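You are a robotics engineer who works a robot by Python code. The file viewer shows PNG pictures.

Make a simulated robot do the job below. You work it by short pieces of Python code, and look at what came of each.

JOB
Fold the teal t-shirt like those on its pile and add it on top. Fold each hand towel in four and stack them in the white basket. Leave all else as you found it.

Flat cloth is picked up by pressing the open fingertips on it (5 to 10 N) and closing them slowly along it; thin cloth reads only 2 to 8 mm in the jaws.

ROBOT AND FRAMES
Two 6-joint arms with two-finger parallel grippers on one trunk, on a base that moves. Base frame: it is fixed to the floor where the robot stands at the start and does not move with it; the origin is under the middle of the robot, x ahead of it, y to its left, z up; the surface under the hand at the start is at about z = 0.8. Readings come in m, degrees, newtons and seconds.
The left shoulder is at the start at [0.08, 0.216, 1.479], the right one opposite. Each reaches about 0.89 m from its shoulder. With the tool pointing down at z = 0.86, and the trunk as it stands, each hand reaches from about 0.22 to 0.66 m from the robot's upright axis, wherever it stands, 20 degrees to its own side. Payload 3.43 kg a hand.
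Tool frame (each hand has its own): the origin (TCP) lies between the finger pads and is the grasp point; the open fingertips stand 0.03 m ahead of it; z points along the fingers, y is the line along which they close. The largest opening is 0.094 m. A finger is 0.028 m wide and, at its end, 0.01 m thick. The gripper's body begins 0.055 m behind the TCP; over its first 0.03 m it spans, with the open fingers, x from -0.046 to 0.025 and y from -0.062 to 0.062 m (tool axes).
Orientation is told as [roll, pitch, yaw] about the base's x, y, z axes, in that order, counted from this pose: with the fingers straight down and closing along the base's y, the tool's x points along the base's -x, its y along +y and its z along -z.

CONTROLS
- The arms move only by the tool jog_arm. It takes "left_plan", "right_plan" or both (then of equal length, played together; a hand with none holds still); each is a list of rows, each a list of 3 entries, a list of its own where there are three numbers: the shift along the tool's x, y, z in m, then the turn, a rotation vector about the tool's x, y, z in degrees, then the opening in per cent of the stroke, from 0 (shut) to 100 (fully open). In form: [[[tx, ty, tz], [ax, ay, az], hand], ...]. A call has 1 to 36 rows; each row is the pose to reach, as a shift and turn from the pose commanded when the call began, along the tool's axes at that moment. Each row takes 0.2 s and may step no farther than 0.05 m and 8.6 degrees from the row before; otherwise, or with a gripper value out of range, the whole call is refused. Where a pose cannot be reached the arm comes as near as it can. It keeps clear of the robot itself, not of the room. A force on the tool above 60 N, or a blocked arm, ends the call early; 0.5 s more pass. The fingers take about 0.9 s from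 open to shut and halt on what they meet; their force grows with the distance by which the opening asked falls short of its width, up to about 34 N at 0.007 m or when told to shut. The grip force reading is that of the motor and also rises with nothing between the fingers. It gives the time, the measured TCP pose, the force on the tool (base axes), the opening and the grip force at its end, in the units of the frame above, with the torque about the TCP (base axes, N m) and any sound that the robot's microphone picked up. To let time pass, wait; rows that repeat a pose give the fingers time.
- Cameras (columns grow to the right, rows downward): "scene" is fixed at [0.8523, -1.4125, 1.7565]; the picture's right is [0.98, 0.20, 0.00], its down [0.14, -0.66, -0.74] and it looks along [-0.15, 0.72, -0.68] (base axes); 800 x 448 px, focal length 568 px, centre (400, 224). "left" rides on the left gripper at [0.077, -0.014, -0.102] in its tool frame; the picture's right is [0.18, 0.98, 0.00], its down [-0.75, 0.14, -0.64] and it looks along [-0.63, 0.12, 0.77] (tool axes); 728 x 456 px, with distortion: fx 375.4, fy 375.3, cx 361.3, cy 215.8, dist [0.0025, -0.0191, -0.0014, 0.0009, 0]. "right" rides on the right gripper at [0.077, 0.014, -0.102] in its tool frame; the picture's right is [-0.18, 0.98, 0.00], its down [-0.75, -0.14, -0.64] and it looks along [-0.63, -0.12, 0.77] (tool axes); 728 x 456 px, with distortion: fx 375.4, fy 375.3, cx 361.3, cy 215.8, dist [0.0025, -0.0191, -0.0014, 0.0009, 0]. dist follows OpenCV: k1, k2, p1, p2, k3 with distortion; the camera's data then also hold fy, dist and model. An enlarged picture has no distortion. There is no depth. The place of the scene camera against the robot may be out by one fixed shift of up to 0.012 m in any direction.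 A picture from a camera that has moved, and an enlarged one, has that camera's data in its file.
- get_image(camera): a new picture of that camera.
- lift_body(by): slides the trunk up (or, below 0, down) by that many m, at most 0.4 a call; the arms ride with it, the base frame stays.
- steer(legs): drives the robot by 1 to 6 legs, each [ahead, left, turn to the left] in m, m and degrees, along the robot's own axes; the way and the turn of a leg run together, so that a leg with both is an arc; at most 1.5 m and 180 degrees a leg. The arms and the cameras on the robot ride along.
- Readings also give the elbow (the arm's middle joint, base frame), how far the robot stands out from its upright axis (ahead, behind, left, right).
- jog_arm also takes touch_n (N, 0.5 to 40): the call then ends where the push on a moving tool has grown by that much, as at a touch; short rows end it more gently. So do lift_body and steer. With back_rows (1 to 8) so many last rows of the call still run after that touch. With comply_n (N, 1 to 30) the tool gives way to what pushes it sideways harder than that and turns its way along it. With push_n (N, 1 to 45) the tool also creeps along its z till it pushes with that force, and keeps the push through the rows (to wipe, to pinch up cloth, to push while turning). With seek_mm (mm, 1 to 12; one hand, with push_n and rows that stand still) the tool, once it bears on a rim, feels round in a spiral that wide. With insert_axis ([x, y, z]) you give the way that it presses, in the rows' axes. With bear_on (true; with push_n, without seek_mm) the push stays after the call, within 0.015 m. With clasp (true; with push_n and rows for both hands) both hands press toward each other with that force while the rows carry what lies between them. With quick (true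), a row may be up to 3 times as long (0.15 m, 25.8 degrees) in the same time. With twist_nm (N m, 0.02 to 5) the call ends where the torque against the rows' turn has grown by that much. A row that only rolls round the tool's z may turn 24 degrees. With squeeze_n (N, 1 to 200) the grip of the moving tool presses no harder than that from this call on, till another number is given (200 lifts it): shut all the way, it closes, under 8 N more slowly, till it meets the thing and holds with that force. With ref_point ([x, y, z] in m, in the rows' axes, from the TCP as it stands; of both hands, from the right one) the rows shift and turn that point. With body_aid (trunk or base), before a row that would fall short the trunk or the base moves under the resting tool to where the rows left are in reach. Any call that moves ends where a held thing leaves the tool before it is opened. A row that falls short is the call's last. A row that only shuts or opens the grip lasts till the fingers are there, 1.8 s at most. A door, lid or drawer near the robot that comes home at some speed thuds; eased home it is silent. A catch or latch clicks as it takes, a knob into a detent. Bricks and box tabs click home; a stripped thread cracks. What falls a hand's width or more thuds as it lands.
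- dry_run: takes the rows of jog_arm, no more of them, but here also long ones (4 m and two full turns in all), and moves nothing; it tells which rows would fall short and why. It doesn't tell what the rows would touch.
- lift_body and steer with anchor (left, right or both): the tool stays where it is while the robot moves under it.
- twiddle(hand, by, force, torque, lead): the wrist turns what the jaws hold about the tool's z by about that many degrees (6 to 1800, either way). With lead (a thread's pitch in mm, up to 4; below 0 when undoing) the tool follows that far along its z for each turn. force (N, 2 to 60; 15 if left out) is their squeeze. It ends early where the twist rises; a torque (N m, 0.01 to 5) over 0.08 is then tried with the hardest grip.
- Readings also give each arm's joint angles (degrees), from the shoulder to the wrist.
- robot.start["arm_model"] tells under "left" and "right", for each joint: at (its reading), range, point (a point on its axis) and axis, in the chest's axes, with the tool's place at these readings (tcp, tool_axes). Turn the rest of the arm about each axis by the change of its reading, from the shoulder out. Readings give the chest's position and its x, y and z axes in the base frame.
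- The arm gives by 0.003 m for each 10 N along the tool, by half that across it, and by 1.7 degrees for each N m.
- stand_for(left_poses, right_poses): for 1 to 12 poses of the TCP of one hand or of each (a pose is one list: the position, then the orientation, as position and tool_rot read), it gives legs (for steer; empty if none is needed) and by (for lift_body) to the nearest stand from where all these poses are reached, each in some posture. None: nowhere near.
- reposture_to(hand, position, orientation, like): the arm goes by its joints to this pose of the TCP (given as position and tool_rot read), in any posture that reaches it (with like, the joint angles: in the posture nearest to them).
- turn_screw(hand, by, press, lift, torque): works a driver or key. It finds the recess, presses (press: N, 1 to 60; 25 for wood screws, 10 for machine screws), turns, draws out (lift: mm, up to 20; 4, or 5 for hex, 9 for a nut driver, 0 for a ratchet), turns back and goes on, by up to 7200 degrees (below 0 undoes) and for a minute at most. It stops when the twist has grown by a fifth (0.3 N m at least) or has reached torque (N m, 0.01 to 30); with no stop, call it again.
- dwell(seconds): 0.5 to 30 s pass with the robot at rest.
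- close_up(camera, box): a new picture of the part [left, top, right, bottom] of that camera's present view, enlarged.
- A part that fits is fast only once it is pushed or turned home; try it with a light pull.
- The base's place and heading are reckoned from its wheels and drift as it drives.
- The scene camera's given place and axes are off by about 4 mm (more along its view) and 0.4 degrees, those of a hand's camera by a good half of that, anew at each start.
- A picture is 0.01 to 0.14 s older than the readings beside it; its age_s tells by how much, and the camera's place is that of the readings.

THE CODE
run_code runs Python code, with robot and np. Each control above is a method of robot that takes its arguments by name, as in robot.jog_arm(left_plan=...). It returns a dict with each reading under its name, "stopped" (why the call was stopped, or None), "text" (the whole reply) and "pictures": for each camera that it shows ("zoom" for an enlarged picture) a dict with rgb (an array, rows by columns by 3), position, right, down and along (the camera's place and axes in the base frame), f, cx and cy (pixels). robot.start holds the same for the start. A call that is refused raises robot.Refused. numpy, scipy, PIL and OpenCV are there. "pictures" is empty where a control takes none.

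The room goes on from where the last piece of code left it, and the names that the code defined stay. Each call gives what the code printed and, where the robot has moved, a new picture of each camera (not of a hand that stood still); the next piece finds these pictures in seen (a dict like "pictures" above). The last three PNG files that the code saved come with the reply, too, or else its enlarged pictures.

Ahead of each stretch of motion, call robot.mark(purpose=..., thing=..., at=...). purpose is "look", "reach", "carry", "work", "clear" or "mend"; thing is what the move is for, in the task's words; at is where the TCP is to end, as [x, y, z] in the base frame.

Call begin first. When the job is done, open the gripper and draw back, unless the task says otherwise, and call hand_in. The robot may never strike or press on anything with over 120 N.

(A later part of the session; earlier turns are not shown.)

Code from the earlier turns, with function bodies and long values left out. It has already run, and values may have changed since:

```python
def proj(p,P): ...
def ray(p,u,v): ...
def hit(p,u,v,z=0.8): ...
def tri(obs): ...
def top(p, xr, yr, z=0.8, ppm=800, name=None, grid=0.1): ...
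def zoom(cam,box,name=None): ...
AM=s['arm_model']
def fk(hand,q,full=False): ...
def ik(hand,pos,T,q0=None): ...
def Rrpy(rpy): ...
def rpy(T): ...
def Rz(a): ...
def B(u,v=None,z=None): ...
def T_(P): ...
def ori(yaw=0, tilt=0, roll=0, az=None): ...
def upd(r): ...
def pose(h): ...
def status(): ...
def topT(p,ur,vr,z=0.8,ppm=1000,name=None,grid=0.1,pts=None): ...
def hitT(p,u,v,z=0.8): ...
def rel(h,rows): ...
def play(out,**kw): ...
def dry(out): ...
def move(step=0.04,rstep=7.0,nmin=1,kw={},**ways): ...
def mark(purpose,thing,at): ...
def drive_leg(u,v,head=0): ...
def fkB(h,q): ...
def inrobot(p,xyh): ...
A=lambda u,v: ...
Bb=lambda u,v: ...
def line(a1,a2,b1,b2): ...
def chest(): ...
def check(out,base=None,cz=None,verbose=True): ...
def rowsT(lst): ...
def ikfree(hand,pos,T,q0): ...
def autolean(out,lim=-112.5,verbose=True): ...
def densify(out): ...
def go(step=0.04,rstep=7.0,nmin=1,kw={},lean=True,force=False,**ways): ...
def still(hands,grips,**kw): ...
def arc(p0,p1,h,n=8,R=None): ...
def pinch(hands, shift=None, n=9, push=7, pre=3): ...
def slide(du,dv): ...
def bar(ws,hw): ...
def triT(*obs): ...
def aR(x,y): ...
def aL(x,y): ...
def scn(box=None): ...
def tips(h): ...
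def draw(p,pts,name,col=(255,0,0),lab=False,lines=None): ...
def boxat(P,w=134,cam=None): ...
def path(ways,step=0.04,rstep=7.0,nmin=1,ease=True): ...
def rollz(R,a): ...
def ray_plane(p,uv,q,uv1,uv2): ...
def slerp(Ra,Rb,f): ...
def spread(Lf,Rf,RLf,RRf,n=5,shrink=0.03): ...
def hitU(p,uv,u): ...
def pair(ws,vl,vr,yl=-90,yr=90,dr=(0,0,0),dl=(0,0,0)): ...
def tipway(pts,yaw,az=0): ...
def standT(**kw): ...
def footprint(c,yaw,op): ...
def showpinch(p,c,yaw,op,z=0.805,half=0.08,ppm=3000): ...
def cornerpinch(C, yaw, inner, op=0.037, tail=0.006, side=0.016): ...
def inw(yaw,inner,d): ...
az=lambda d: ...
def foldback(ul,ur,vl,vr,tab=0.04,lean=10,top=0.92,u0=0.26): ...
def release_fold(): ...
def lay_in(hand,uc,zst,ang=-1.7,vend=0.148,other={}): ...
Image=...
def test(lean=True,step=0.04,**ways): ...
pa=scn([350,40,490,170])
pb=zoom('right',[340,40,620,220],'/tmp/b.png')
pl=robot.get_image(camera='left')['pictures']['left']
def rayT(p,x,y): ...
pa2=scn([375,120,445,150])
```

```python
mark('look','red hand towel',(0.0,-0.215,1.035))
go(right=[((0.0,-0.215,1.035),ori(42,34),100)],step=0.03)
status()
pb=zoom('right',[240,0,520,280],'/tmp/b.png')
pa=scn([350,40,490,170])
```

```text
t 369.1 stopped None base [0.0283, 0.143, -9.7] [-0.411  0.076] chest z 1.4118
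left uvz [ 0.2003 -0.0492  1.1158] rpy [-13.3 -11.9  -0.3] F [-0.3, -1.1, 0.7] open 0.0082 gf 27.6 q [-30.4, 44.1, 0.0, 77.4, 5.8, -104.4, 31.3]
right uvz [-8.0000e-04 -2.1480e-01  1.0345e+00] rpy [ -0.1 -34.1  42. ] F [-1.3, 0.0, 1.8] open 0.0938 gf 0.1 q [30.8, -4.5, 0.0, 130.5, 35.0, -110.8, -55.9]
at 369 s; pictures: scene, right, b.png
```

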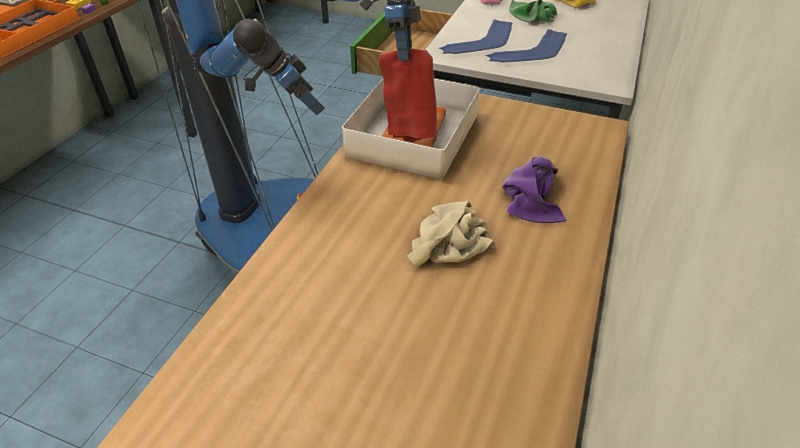

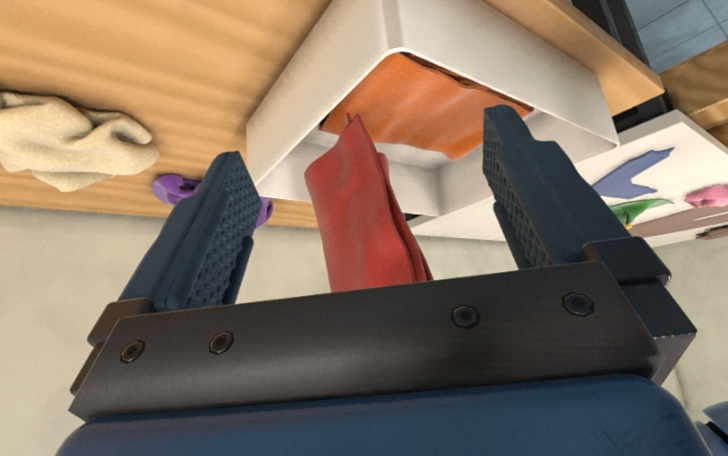

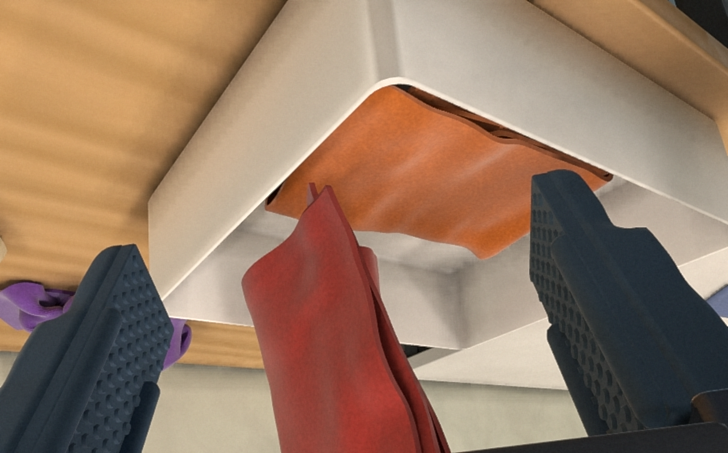

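```python
print(triT((pb,376,253),(pl,485,30)))
print(triT((pb,328,186),(pa,291,327)), triT((pb,311,183),(pa,307,336)),triT((pb,311,183),(pa,366,357)))
pb2=zoom('right',[290,90,440,290],'/tmp/b.png')
for P in [(0.226,-0.1,0.873),(0.216,-0.07,0.851),(0.22,-0.085,0.862)]:
    q=B(P)-pb['position']; z=q@pb['along']; print(P, pb['cx']+pb['f']*(q@pb['right'])/z, pb['cy']+pb['f']*(q@pb['down'])/z)
pa2=scn([370,40,450,150]); Image.fromarray(pa2['rgb']).save('/tmp/a.png')
```

```text
([0.2342, -0.0052, 0.8755], [0.001, 0.001])
([0.1575, -0.0991, 0.8817], [0.0012, 0.0012]) ([0.1709, -0.1006, 0.8748], [0.0011, 0.0011]) ([0.2108, -0.073, 0.8458], [0.0021, 0.0021])
(0.226, -0.1, 0.873) 271.02575645454857 223.14414014788437
(0.216, -0.07, 0.851) 313.0458164364765 196.7472026910135
(0.22, -0.085, 0.862) 293.10631605027635 209.03805209273304
at 369 s; pictures: b.png, a.png
```

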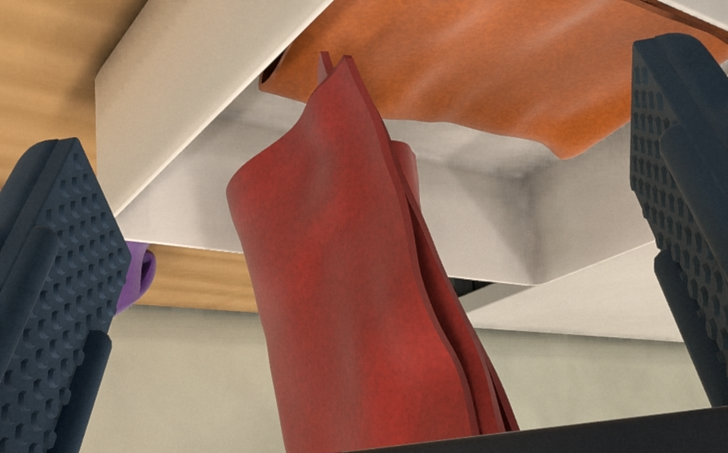

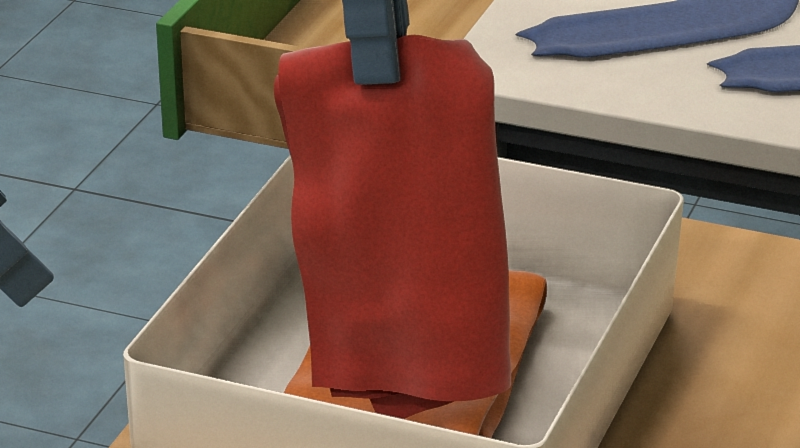

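```python
for tl,a in [(15,-90),(18,-90),(20,-100),(22,-105),(25,-110),(10,-90)]:
    out=path({'left':[((0.2,-0.05,1.108),ori(-1.5,tl,az=a),0)]},0.03,7,1)
    print(tl,a,dry(out)[:150]); check(out)
```

```text
15 -90 every row is in reach
left err [0, 0, 0] min elbow z 1.18 q [ -28.   49.    0.   66.   14. -108.   32.]
18 -90 every row is in reach
left err [0, 0, 0] min elbow z 1.18 q [ -27.   48.    0.   67.   17. -107.   32.]
20 -100 every row is in reach
left err [0, 0, 0, 0] min elbow z 1.18 q [ -26.   50.    0.   64.   20. -107.   32.]
22 -105 every row is in reach
left err [0, 0, 0, 0] min elbow z 1.18 q [ -25.   50.    0.   62.   23. -107.   32.]
25 -110 every row is in reach
left err [0, 0, 0, 0, 0] min elbow z 1.18 q [ -24.   51.    0.   60.   26. -107.   32.]
10 -90 every row is in reach
left err [0, 0, 0] min elbow z 1.19 q [ -29.   51.    0.   63.    9. -109.   32.]
at 369 s; pictures: scene
```

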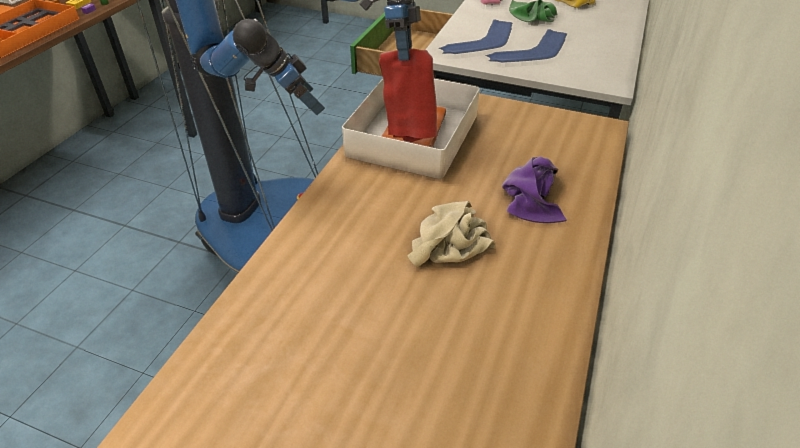

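```python
mark('carry','red hand towel',(0.205,-0.062,1.112))
go(left=[((0.207,-0.062,1.112),ori(-1.5,10,az=-125),0)],step=0.02,rstep=4,lean=False)
status()
pb=zoom('right',[270,70,460,290],'/tmp/b.png')
pa=scn([350,40,490,170]); Image.fromarray(pa['rgb']).save('/tmp/a.png')
```

```text
t 370.6 stopped None base [0.0283, 0.143, -9.7] [-0.411  0.076] chest z 1.4118
left uvz [ 0.2072 -0.0621  1.1122] rpy [-8.9  5.3 -1.9] F [-2.0, -1.0, -0.6] open 0.0082 gf 27.2 q [-29.5, 58.2, 0.0, 49.6, 10.9, -107.9, 31.7]
right uvz [-3.0000e-04 -2.1550e-01  1.0344e+00] rpy [ -0.  -34.1  41.9] F [-1.0, -0.2, 1.5] open 0.0938 gf 0.1 q [30.9, -4.4, 0.0, 130.5, 35.0, -110.8, -55.9]
at 371 s; pictures: scene, left, b.png, a.png
```

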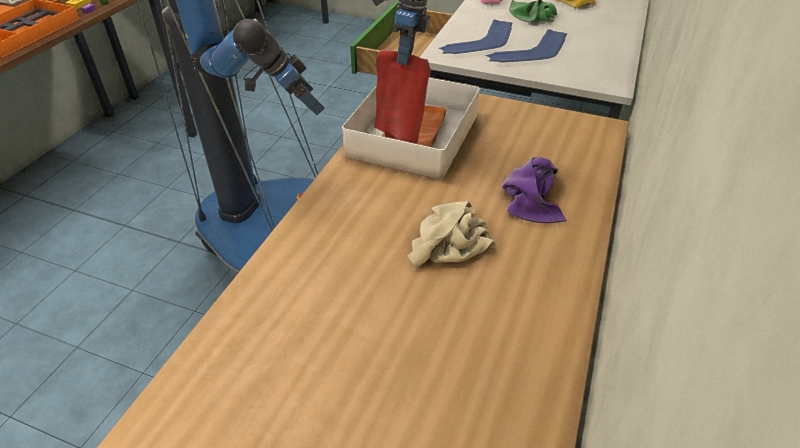

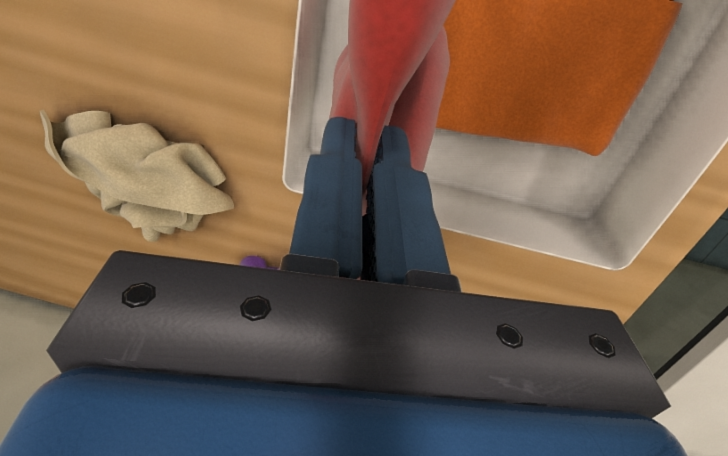

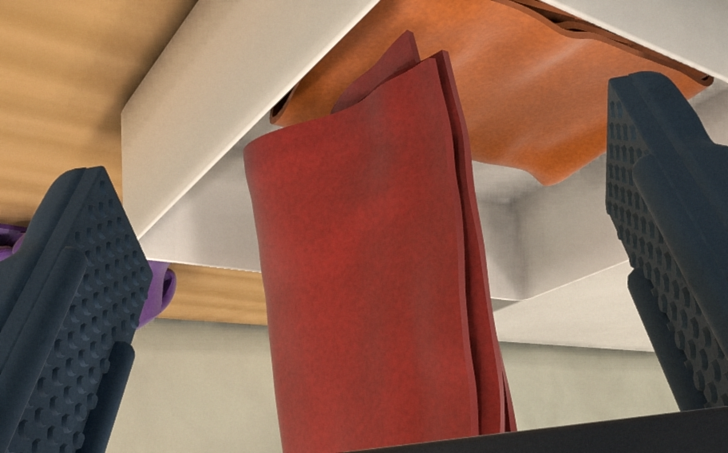

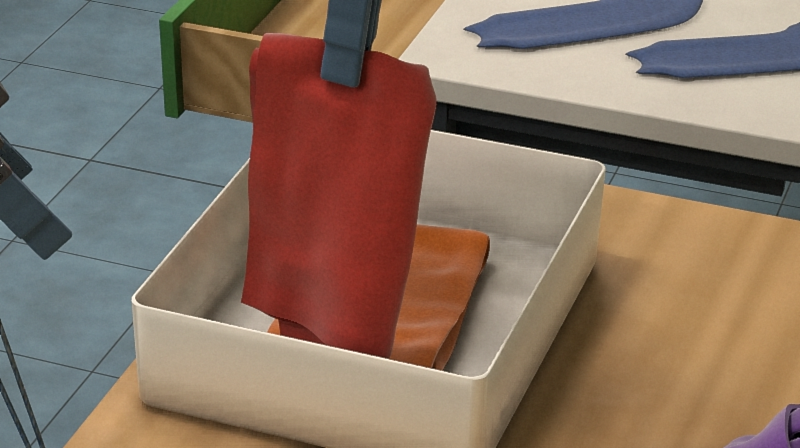

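```python
print(triT((pb,436,56),(pa,241,302)), triT((pb,410,32),(pa,279,336)))
for x,y in [(410,32),(333,112),(246,150)]:
    c,d=rayT(pb,x,y)
    print((x,y),[ (c+d*(uu-c[0])/d[0]).round(3).tolist() for uu in (0.14,0.16,0.18,0.2,0.23,0.26)])
pl=robot.get_image(camera='left')['pictures']['left']
for x,y in [(449,45),(445,100),(335,65)]:
    c,d=rayT(pl,x,y); print('L',(x,y),[(c+d*(zz-c[2])/d[2]).round(3).tolist() for zz in (0.86,0.9,0.95)])
pl2=zoom('left',[300,0,560,160],'/tmp/a.png')
```

```text
([0.1097, -0.088, 0.8881], [0.0019, 0.0019]) ([0.1373, -0.076, 0.8546], [0.0019, 0.0019])
(410, 32) [[0.14, -0.073, 0.854], [0.16, -0.055, 0.835], [0.18, -0.037, 0.817], [0.2, -0.019, 0.798], [0.23, 0.008, 0.77], [0.26, 0.034, 0.742]]
(333, 112) [[0.14, -0.122, 0.908], [0.16, -0.108, 0.894], [0.18, -0.094, 0.88], [0.2, -0.08, 0.866], [0.23, -0.06, 0.845], [0.26, -0.039, 0.824]]
(246, 150) [[0.14, -0.164, 0.934], [0.16, -0.153, 0.922], [0.18, -0.143, 0.91], [0.2, -0.133, 0.898], [0.23, -0.118, 0.881], [0.26, -0.102, 0.863]]
L (449, 45) [[0.19, -0.02, 0.86], [0.184, -0.024, 0.9], [0.177, -0.03, 0.95]]
L (445, 100) [[0.236, -0.01, 0.86], [0.225, -0.015, 0.9], [0.212, -0.022, 0.95]]
L (335, 65) [[0.225, -0.117, 0.86], [0.216, -0.111, 0.9], [0.204, -0.102, 0.95]]
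at 373 s; pictures: a.png
```

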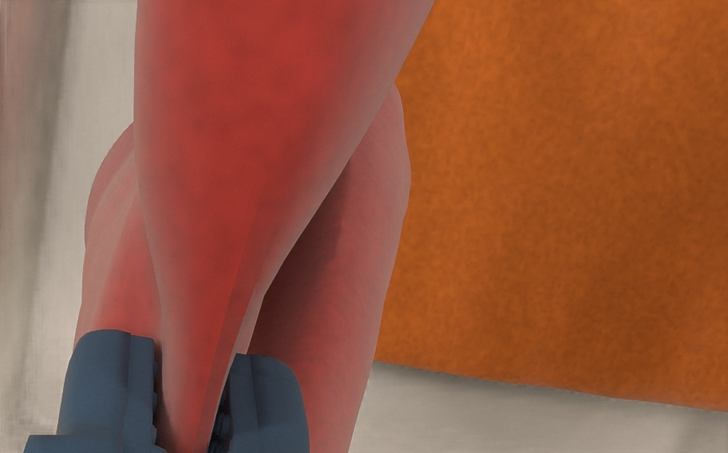

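```python
mark('carry','red hand towel',(0.205,0.146,0.883))
go(left=[((0.206,-0.062,1.09),ori(-1.5,10,az=-92),0),((0.205,-0.032,1.066),ori(-1.5,10,az=-90),0),((0.205,0.035,1.013),ori(-1.5,6,az=-90),0)],step=0.022,lean=False)
status()
pb=zoom('right',[270,20,540,290],'/tmp/b.png')
pa=scn([350,40,490,170]); Image.fromarray(pa['rgb']).save('/tmp/a.png')
```

```text
t 374.5 stopped None base [0.0283, 0.143, -9.7] [-0.411  0.076] chest z 1.4118
left uvz [0.2044 0.036  1.013 ] rpy [-5.8  0.  -1.2] F [-1.9, -2.2, 0.9] open 0.0082 gf 27.2 q [-23.1, 41.4, 0.0, 64.7, 5.5, -103.9, 23.6]
right uvz [-7.0000e-04 -2.1510e-01  1.0347e+00] rpy [ -0.1 -34.1  41.9] F [-1.6, 0.5, 2.5] open 0.0938 gf 0.1 q [30.9, -4.4, 0.0, 130.5, 35.0, -110.8, -55.9]
at 375 s; pictures: scene, left, b.png, a.png
```

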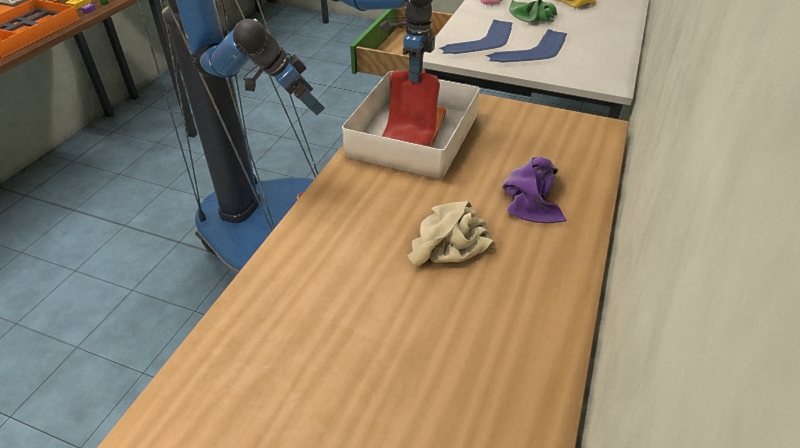

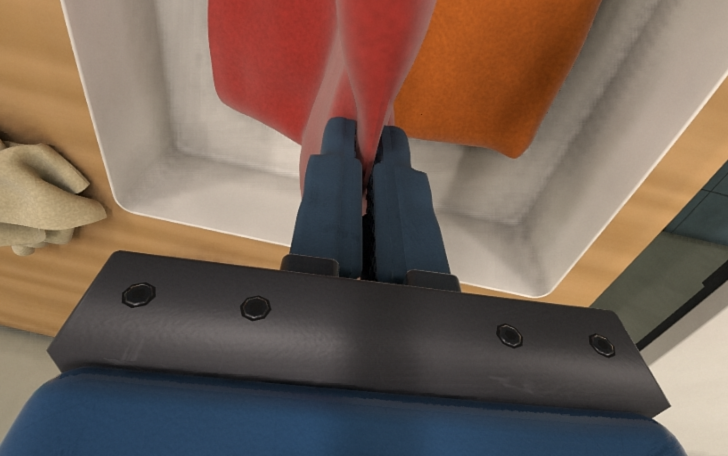

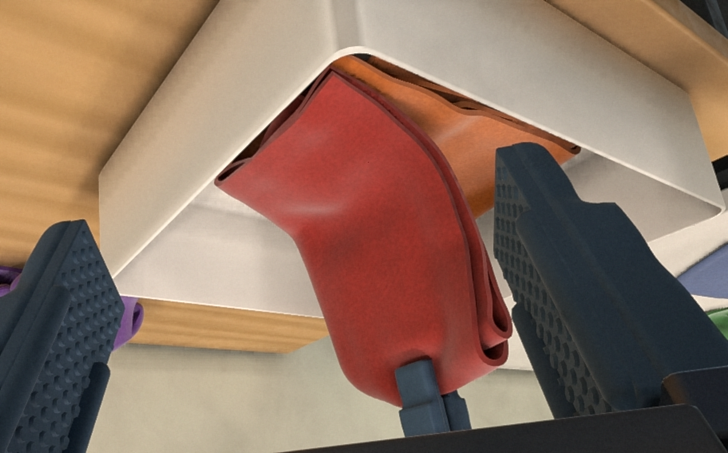

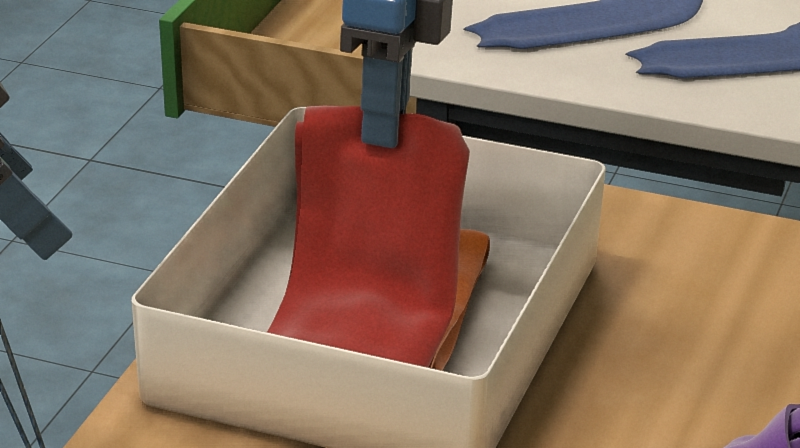

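```python
print(hitT(pb,333,68,0.845).round(3),hitT(pb,218,182,0.85).round(3),hitT(pb,578,150,0.826).round(3))
go(left=[((0.205,0.075,0.978),ori(-1.5,2,az=-90),0),((0.205,0.122,0.925),ori(-1.5,5,az=90),0),((0.205,0.14,0.886),ori(-1.5,8,az=90),0)],step=0.022,lean=False)
status()
pb=zoom('right',[290,20,600,240],'/tmp/b.png')
pa=scn([350,40,490,170]); Image.fromarray(pa['rgb']).save('/tmp/a.png')
```

```text
[ 0.119 -0.087  0.845] [ 0.245 -0.095  0.85 ] [0.128 0.164 0.826]
t 378.9 stopped None base [0.0283, 0.143, -9.7] [-0.411  0.076] chest z 1.4118
left uvz [0.2048 0.139  0.8856] rpy [ 8.2  0.2 -1.6] F [-1.1, -3.2, -0.3] open 0.0079 gf 26.5 q [-18.1, 37.3, 0.0, 48.9, -7.8, -88.9, 17.2]
right uvz [-6.0000e-04 -2.1520e-01  1.0347e+00] rpy [ -0.1 -34.1  41.9] F [-1.5, 0.7, 2.6] open 0.0938 gf 0.1 q [30.9, -4.4, 0.0, 130.5, 35.0, -110.8, -55.9]
at 379 s; pictures: scene, left, b.png, a.png
```

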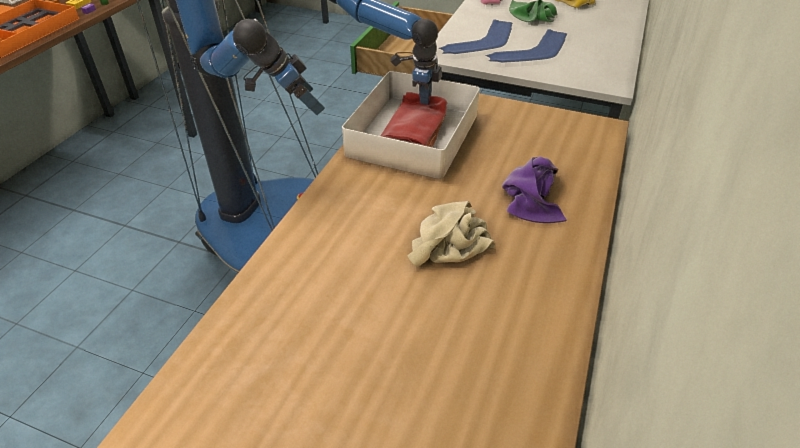

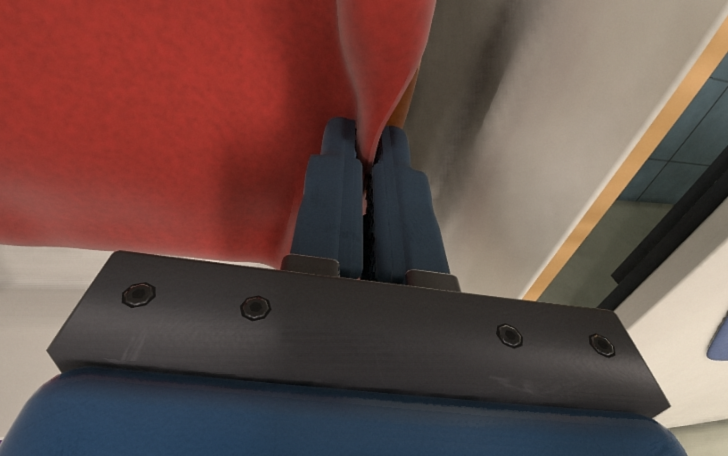

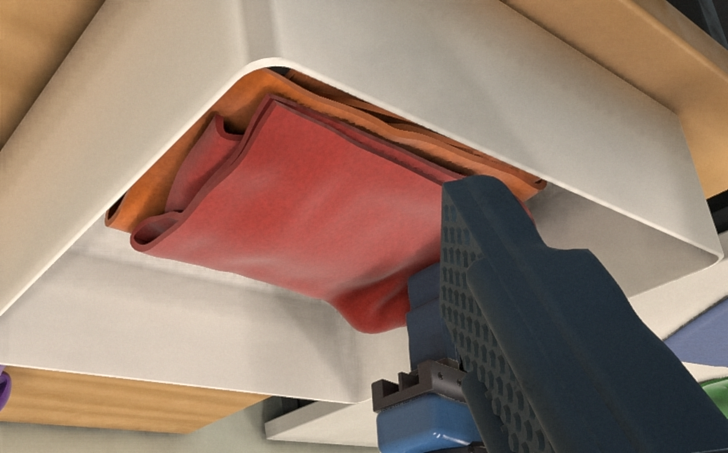

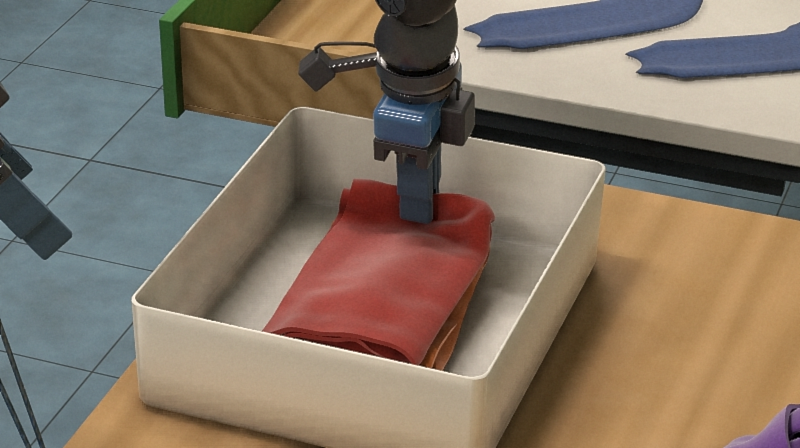

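```python
pb=zoom('right',[305,40,435,150],'/tmp/b.png')
pa=scn([372,118,442,152]); Image.fromarray(pa['rgb']).save('/tmp/a.png')
```

```text
at 379 s; pictures: b.png, a.png
```

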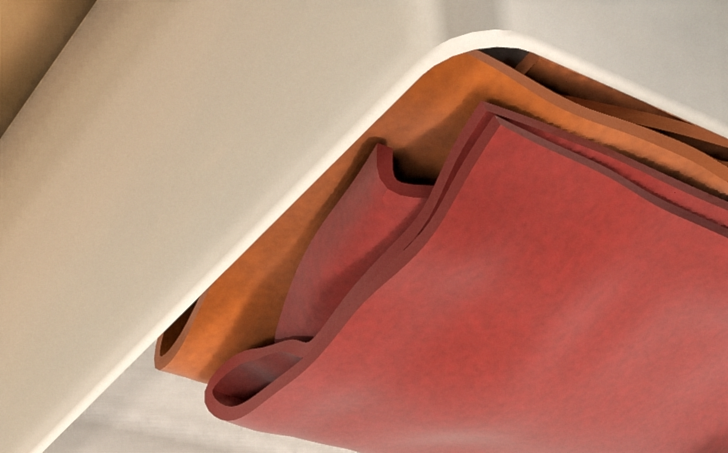

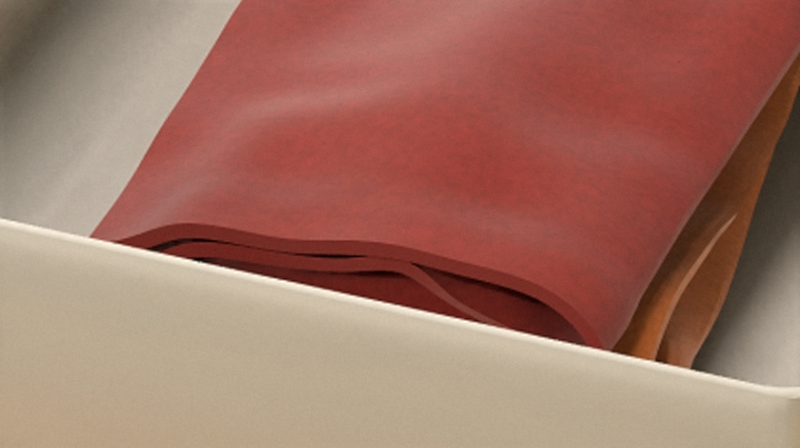

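```python
print(triT((pb,312,342),(pa,413,262)))
print(triT((pb,420,245),(pa,185,225)))
print(triT((pb,212,405),(pa,603,347)))
for n,(x,y) in dict(c3=(380,145),c3b=(277,340),top=(495,115),ofar=(160,365),onear=(480,55)).items():
    print(n,[hitT(pb,x,y,z).round(3).tolist() for z in (0.826,0.84,0.855)])
pa3=scn([385,85,465,150]); Image.fromarray(pa3['rgb']).save('/tmp/a.png')
```

```text
([0.2033, -0.0674, 0.8599], [0.0005, 0.0005])
([0.1469, -0.0744, 0.8639], [0.0018, 0.0018])
([0.2545, -0.0704, 0.8518], [0.0014, 0.0014])
c3 [[0.162, -0.069, 0.826], [0.147, -0.082, 0.84], [0.131, -0.095, 0.855]]
c3b [[0.253, -0.045, 0.826], [0.234, -0.058, 0.84], [0.212, -0.073, 0.855]]
top [[0.14, -0.05, 0.826], [0.126, -0.063, 0.84], [0.112, -0.077, 0.855]]
ofar [[0.281, -0.071, 0.826], [0.26, -0.083, 0.84], [0.237, -0.096, 0.855]]
onear [[0.124, -0.067, 0.826], [0.112, -0.079, 0.84], [0.098, -0.092, 0.855]]
at 379 s; pictures: a.png
```

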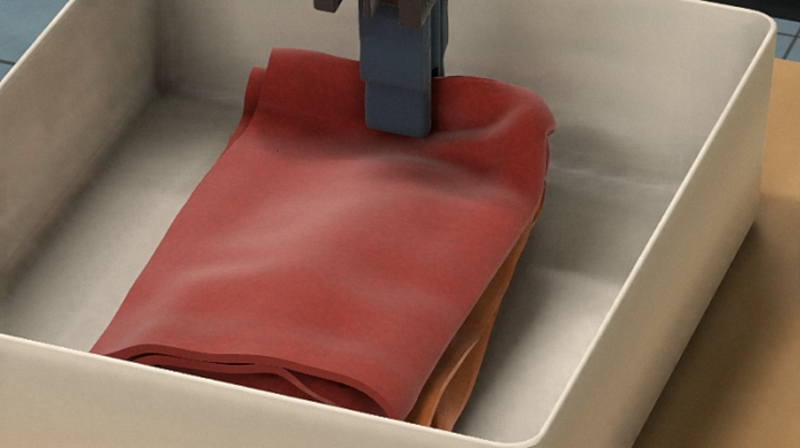

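```python
print(AM['left']['range'][6] if 'range' in AM['left'] else AM['left'].keys())
W=[((0.205,0.11,0.94),ori(-1.5,3,az=90),0),((0.205,0.05,1.0),ori(-1.5),0),((0.205,-0.01,1.06),ori(-1.5),0),((0.205,-0.02,1.115),ori(10),0),
   ((0.205,-0.02,1.118),ori(60),0),((0.205,-0.025,1.118),ori(120),0),((0.205,-0.035,1.115),ori(178.5,3,az=-90),0)]
out=test(left=W,step=0.03); check(out)
```

```text
[-172.0, 172.0]
left lean [0, 0, 0, 0, 0, 0, 0, 0, 0, 5, 5, 5, 6, 6, 6, 6, 6, 6, 6, 6, 6, 6, 5, 5, 5, 5, 4, 4, 16, 42, 44, 46, 47, 48, 48]
39 left hand would fall short: row 30, 31, 32, 33, 34, 35, 36 (row 30: joint 6 at its end (1 is at the shoulder); short by 0.002 m and 4.0 degrees; another posture of the arm reaches the last pose; with body_aid the robot looks for a place from which the rows are in reach)
left err [0, 0, 0, 0, 0, 0, 0, 0, 0, 0, 0, 0, 0, 0, 0, 0, 0, 0, 0, 0, 0, 0, 0, 0, 0, 0, 0, 0, 0, 1, 6, 11, 16, 21, 41, 60, 77, 92, 99] min elbow z 1.09 q [-20.  23.   0.  93.  31. -64. 171.]
at 379 s; pictures: scene
```

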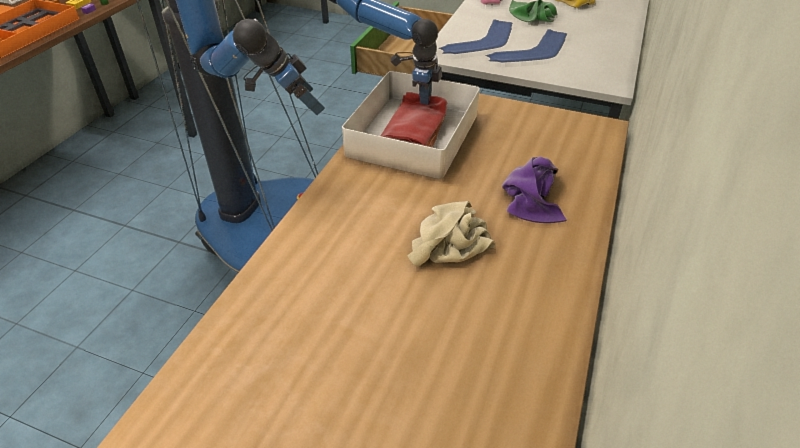

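```python
W=[((0.205,0.11,0.94),ori(-1.5,3,az=90),0),((0.205,0.05,1.0),ori(-1.5),0),((0.205,-0.01,1.06),ori(-1.5),0),((0.205,-0.02,1.112),ori(-12),0),
   ((0.205,-0.025,1.114),ori(-60),0),((0.205,-0.035,1.114),ori(-120),0),((0.205,-0.045,1.112),ori(178.5,5,az=-90),0)]
out=test(left=W,step=0.03); 
L2=[((0.206,-0.062,1.09),ori(178.5,10,az=-92),0),((0.205,-0.032,1.066),ori(178.5,10,az=-90),0),((0.205,0.035,1.013),ori(178.5,6,az=-90),0),((0.205,0.075,0.978),ori(178.5,2,az=-90),0),((0.205,0.122,0.925),ori(178.5,5,az=90),0),((0.205,0.14,0.886),ori(178.5,8,az=90),0)]
check(autolean(path({'left':W+L2},0.03,7,1)))
```

```text
left lean [0, 0, 0, 0, 0, 0, 0, 0, 0, 4, 4, 4, 4, 4, 4, 4, 3, 3, 2, 2, 2, 1, 0, 0, 0, 0, 0, 0, 0, 0, 0, 0, 0, 0, 0]
35 every row is in reach
left lean [0, 0, 0, 0, 0, 0, 0, 0, 0, 4, 4, 4, 4, 4, 4, 4, 3, 3, 2, 2, 2, 2, 1, 0, 0, 0, 0, 0, 0, 0, 0, 0, 0, 0, 0, 0, 0, 0, 0, 0, 0, 0, 0, 0, 0, 0]
left err [0, 0, 0, 0, 0, 0, 0, 0, 0, 0, 0, 0, 0, 0, 0, 0, 0, 0, 0, 0, 0, 0, 0, 0, 0, 0, 0, 0, 0, 0, 0, 0, 0, 0, 0, 0, 0, 0, 0, 0, 0, 0, 0, 0, 0, 0] min elbow z 1.14 q [ -18.   37.    0.   49.   -8.  -89. -163.]
at 379 s; pictures: scene
```

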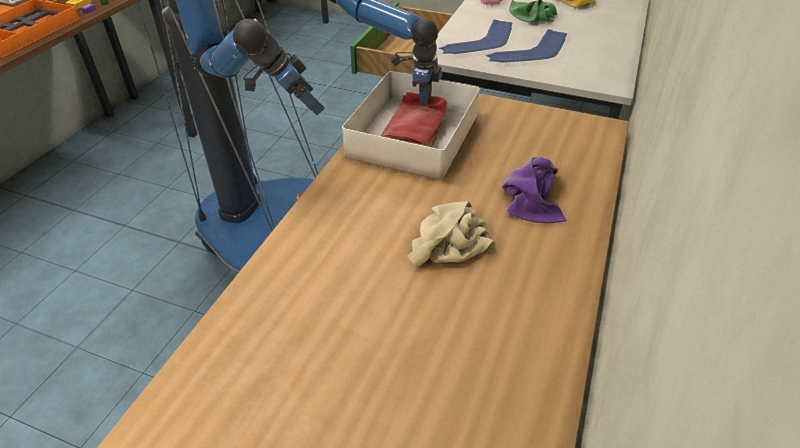

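```python
mark('mend','red hand towel',(0.205,-0.04,1.112))
W[-1]=((0.205,-0.035,1.112),ori(178.5,5,az=-90),0)
go(left=W,step=0.03,rstep=8.3)
status()
pb=zoom('right',[270,60,480,290],'/tmp/b.png')
pa=scn([350,40,490,170]); Image.fromarray(pa['rgb']).save('/tmp/a.png')
```

```text
left lean [0, 0, 0, 0, 0, 0, 0, 0, 0, 4, 4, 4, 4, 4, 4, 3, 2, 2, 2, 0, 0, 0, 0, 0, 0, 0, 0, 0, 0, 0, 0]
t 385.4 stopped None base [0.0283, 0.143, -9.7] [-0.411  0.076] chest z 1.4118
left uvz [ 0.2057 -0.0338  1.1133] rpy [  5.2   0.  178.5] F [-1.8, -1.7, 1.4] open 0.0077 gf 25.8 q [-29.2, 52.7, 0.0, 61.4, 5.0, -111.6, -150.1]
right uvz [-6.0000e-04 -2.1530e-01  1.0346e+00] rpy [ -0.1 -34.1  41.9] F [-0.9, -0.2, 1.3] open 0.0938 gf 0.0 q [30.9, -4.4, 0.0, 130.5, 35.0, -110.8, -55.9]
at 386 s; pictures: scene, left, b.png, a.png
```

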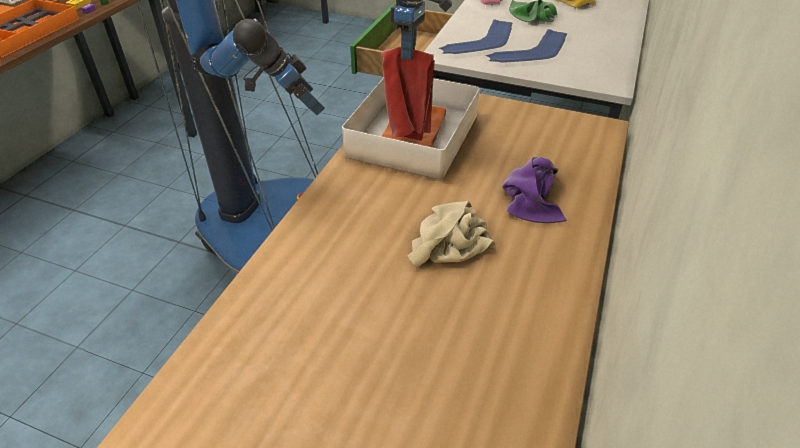

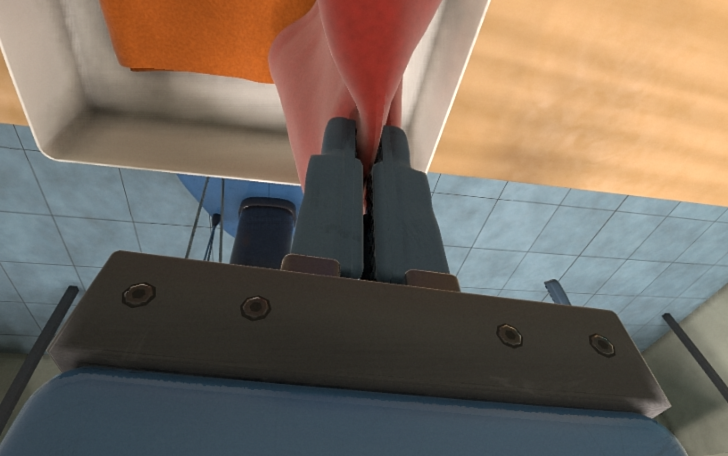

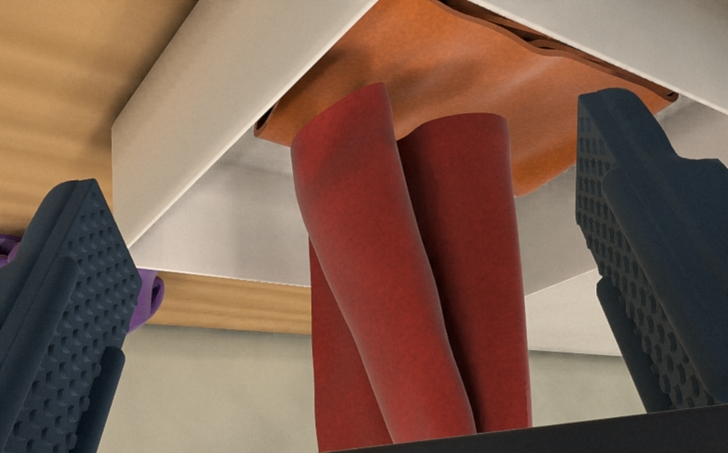

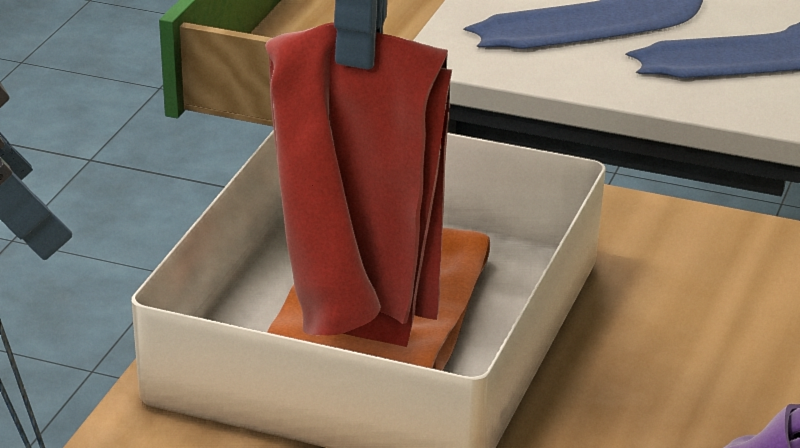

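```python
pl=robot.get_image(camera='left')['pictures']['left']
print('flat leg fold corner',triT((pb,506,120),(pl,273,42)))
print('tube',triT((pb,384,84),(pa,303,330)), triT((pb,293,145),(pa,380,312)))
for x,y in [(437,320),(407,345),(405,322)]:
    c,d=rayT(pa,x,y); print('S',(x,y),[(c+d*(vv-c[1])/d[1]).round(3).tolist() for vv in (-0.07,-0.05,-0.03,-0.01)])
print([hitT(pb,x,y,0.826).round(3) for x,y in [(256,130),(672,97),(520,195)]])
```

```text
flat leg fold corner ([0.1687, 0.0253, 0.8533], [0.0098, 0.0098])
tube ([0.155, -0.0665, 0.8597], [0.0026, 0.0026]) ([0.2192, -0.0761, 0.8798], [0.0137, 0.0137])
S (437, 320) [[0.27, -0.07, 0.896], [0.263, -0.05, 0.882], [0.257, -0.03, 0.868], [0.251, -0.01, 0.855]]
S (407, 345) [[0.245, -0.07, 0.866], [0.239, -0.05, 0.852], [0.232, -0.03, 0.838], [0.225, -0.01, 0.824]]
S (405, 322) [[0.243, -0.07, 0.888], [0.236, -0.05, 0.874], [0.23, -0.03, 0.86], [0.223, -0.01, 0.846]]
[array([ 0.275, -0.075,  0.826]), array([0.129, 0.162, 0.826]), array([0.283, 0.179, 0.826])]
at 387 s; pictures: none, as the robot has not moved
```

```python
mark('carry','red hand towel',(0.2,0.14,0.886))
L2=[((0.2,-0.075,1.098),ori(178.5,10,az=-90),0),((0.2,-0.08,1.078),ori(178.5,12,az=-90),0),((0.2,-0.04,1.057),ori(178.5,10,az=-90),0),((0.2,0.035,1.008),ori(178.5,6,az=-90),0),((0.2,0.078,0.974),ori(178.5,2,az=-90),0),((0.2,0.122,0.925),ori(178.5,5,az=90),0),((0.2,0.14,0.886),ori(178.5,8,az=90),0)]
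go(left=L2,step=0.022,lean=False)
status()
pb=zoom('right',[290,20,600,240],'/tmp/b.png')
pa=scn([365,75,475,160]); Image.fromarray(pa['rgb']).save('/tmp/a.png')
```

```text
t 391.4 stopped None base [0.0283, 0.143, -9.7] [-0.411  0.076] chest z 1.4118
left uvz [0.1996 0.1397 0.8861] rpy [-8.000e+00 -1.000e-01  1.786e+02] F [-0.1, -3.0, 0.6] open 0.0074 gf 25.1 q [-18.2, 35.9, 0.0, 51.7, -7.6, -90.0, -162.7]
right uvz [-7.0000e-04 -2.1520e-01  1.0346e+00] rpy [ -0.1 -34.1  41.9] F [-2.9, 0.2, 0.9] open 0.0938 gf 0.0 q [30.9, -4.4, 0.0, 130.5, 35.0, -110.8, -55.9]
at 391 s; pictures: scene, left, b.png, a.png
```

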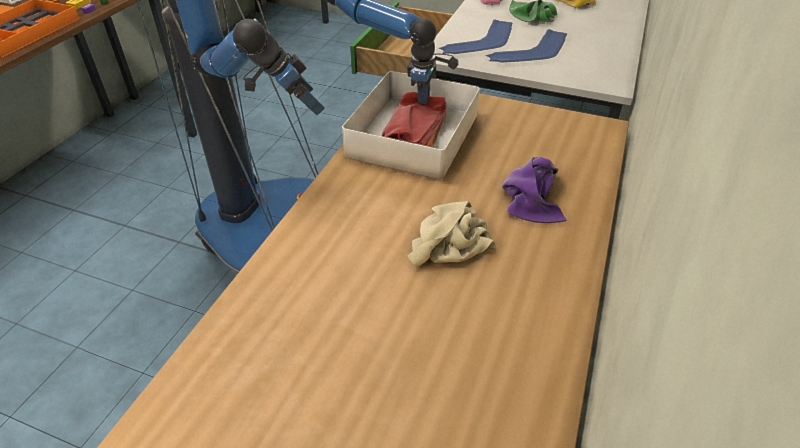

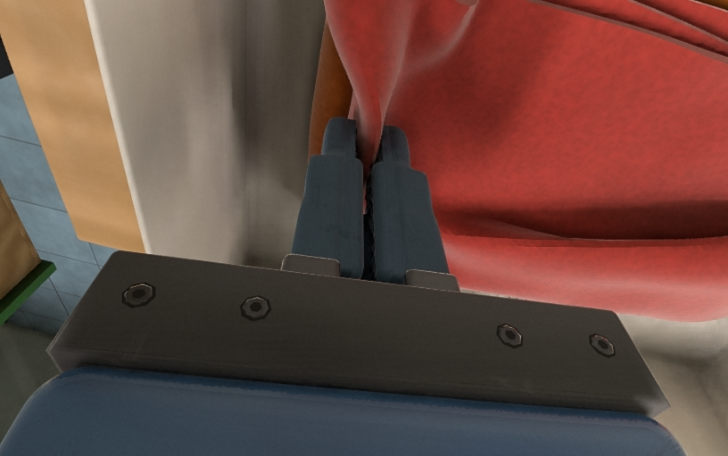

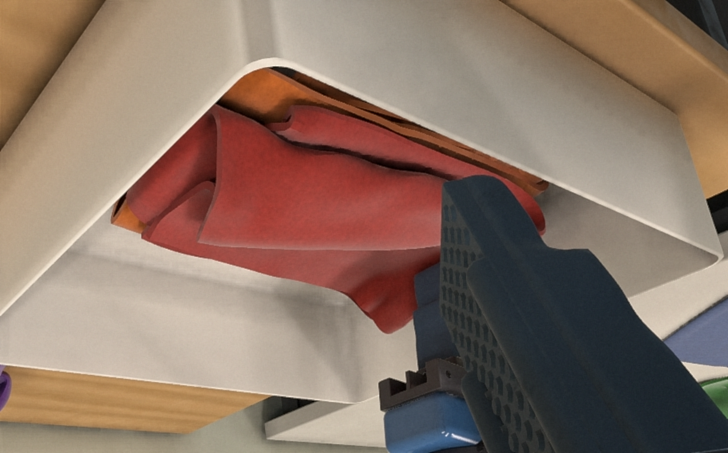

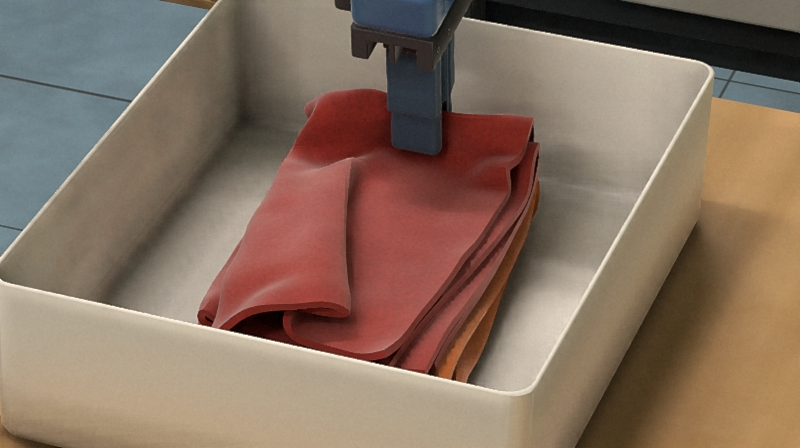

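```python
pl=robot.get_image(camera='left')['pictures']['left']
for n,(a,b) in dict(pleat_top_end=((349,311),(200,241)),fold_end=((213,327),(215,108)),outer_corner=((385,357),(143,236)),inner_fold=((285,322),(205,183)),apex=((352,158),(440,248)),botfold=((199,320),(293,110))).items():
    print(n,triT((pa,*a),(pb,*b)))
topT(pa,(0.05,0.35),(-0.15,0.25),z=0.855,ppm=2000,name='/tmp/b.png',grid=0.05)
topT(pb,(0.05,0.35),(-0.15,0.25),z=0.855,ppm=2000,name='/tmp/c.png',grid=0.05)
pb2=zoom('right',[305,40,455,160],'/tmp/a.png')
```

```text
pleat_top_end ([0.2065, -0.057, 0.871], [0.0017, 0.0017])
fold_end ([0.1369, -0.0873, 0.8531], [0.0072, 0.0072])
outer_corner ([0.2335, -0.0759, 0.8592], [0.0006, 0.0006])
inner_fold ([0.1744, -0.0716, 0.8611], [0.0021, 0.0021])
apex ([0.1556, 0.0824, 0.8738], [0.0004, 0.0004])
botfold ([0.1206, -0.0582, 0.8457], [0.0021, 0.0021])
at 391 s; pictures: b.png, c.png, a.png
```

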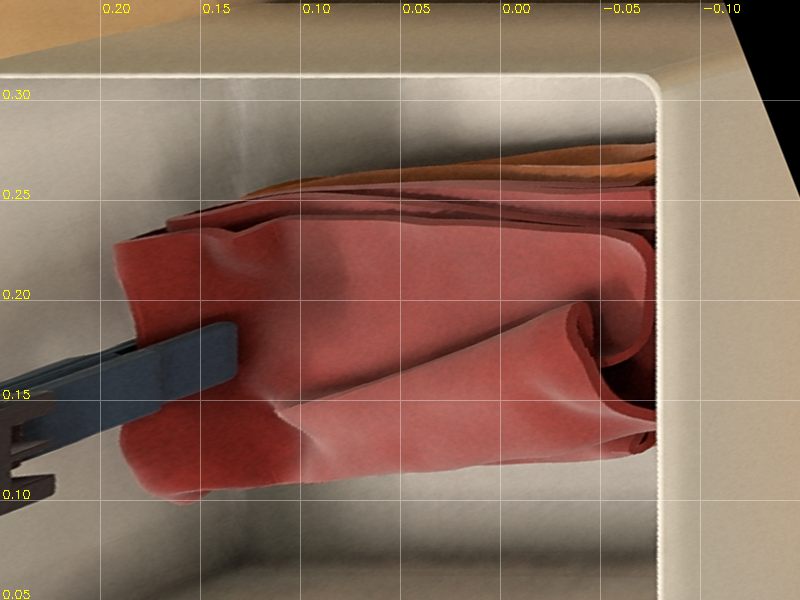

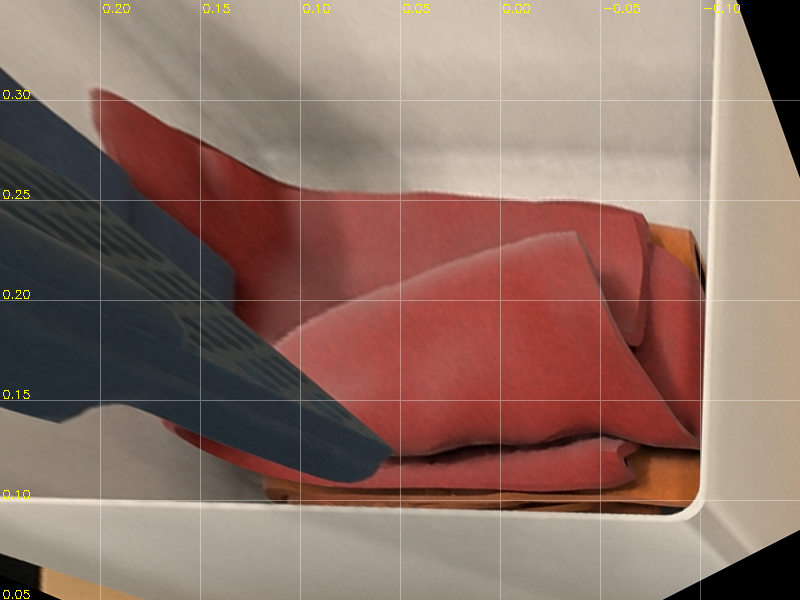

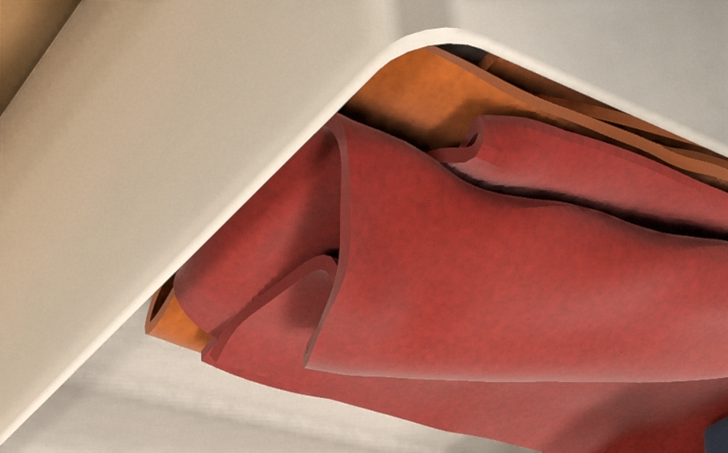

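```python
mark('mend','red hand towel',(0.195,-0.035,0.882))
go(right=[((0.1,-0.15,1.02),ori(65,15),70),((0.193,-0.04,0.955),ori(100),48),((0.194,-0.035,0.915),ori(100),46)],step=0.04,rstep=8.3)
status()
pr=robot.get_image(camera='right')['pictures']['right']
topT(pr,(0.05,0.35),(-0.15,0.25),z=0.865,ppm=2000,name='/tmp/c.png',grid=0.05)
```

```text
right lean [0, 2, 4, 7, 6, 4, 0, 0, 0, 0, 0]
t 394.3 stopped None base [0.0282, 0.1429, -9.7] [-0.411  0.075] chest z 1.4118
left uvz [0.1996 0.1402 0.8856] rpy [-8.000e+00 -1.000e-01  1.786e+02] F [-0.1, -3.0, 0.5] open 0.0074 gf 25.6 q [-18.2, 35.8, 0.0, 51.8, -7.6, -90.0, -162.8]
right uvz [ 0.1938 -0.0343  0.9149] rpy [  0.1   0.2 100. ] F [0.2, -0.8, -0.9] open 0.0437 gf 0.1 q [-12.1, 30.9, 0.0, 65.9, -0.2, -96.8, -88.2]
at 394 s; pictures: scene, right, c.png
```

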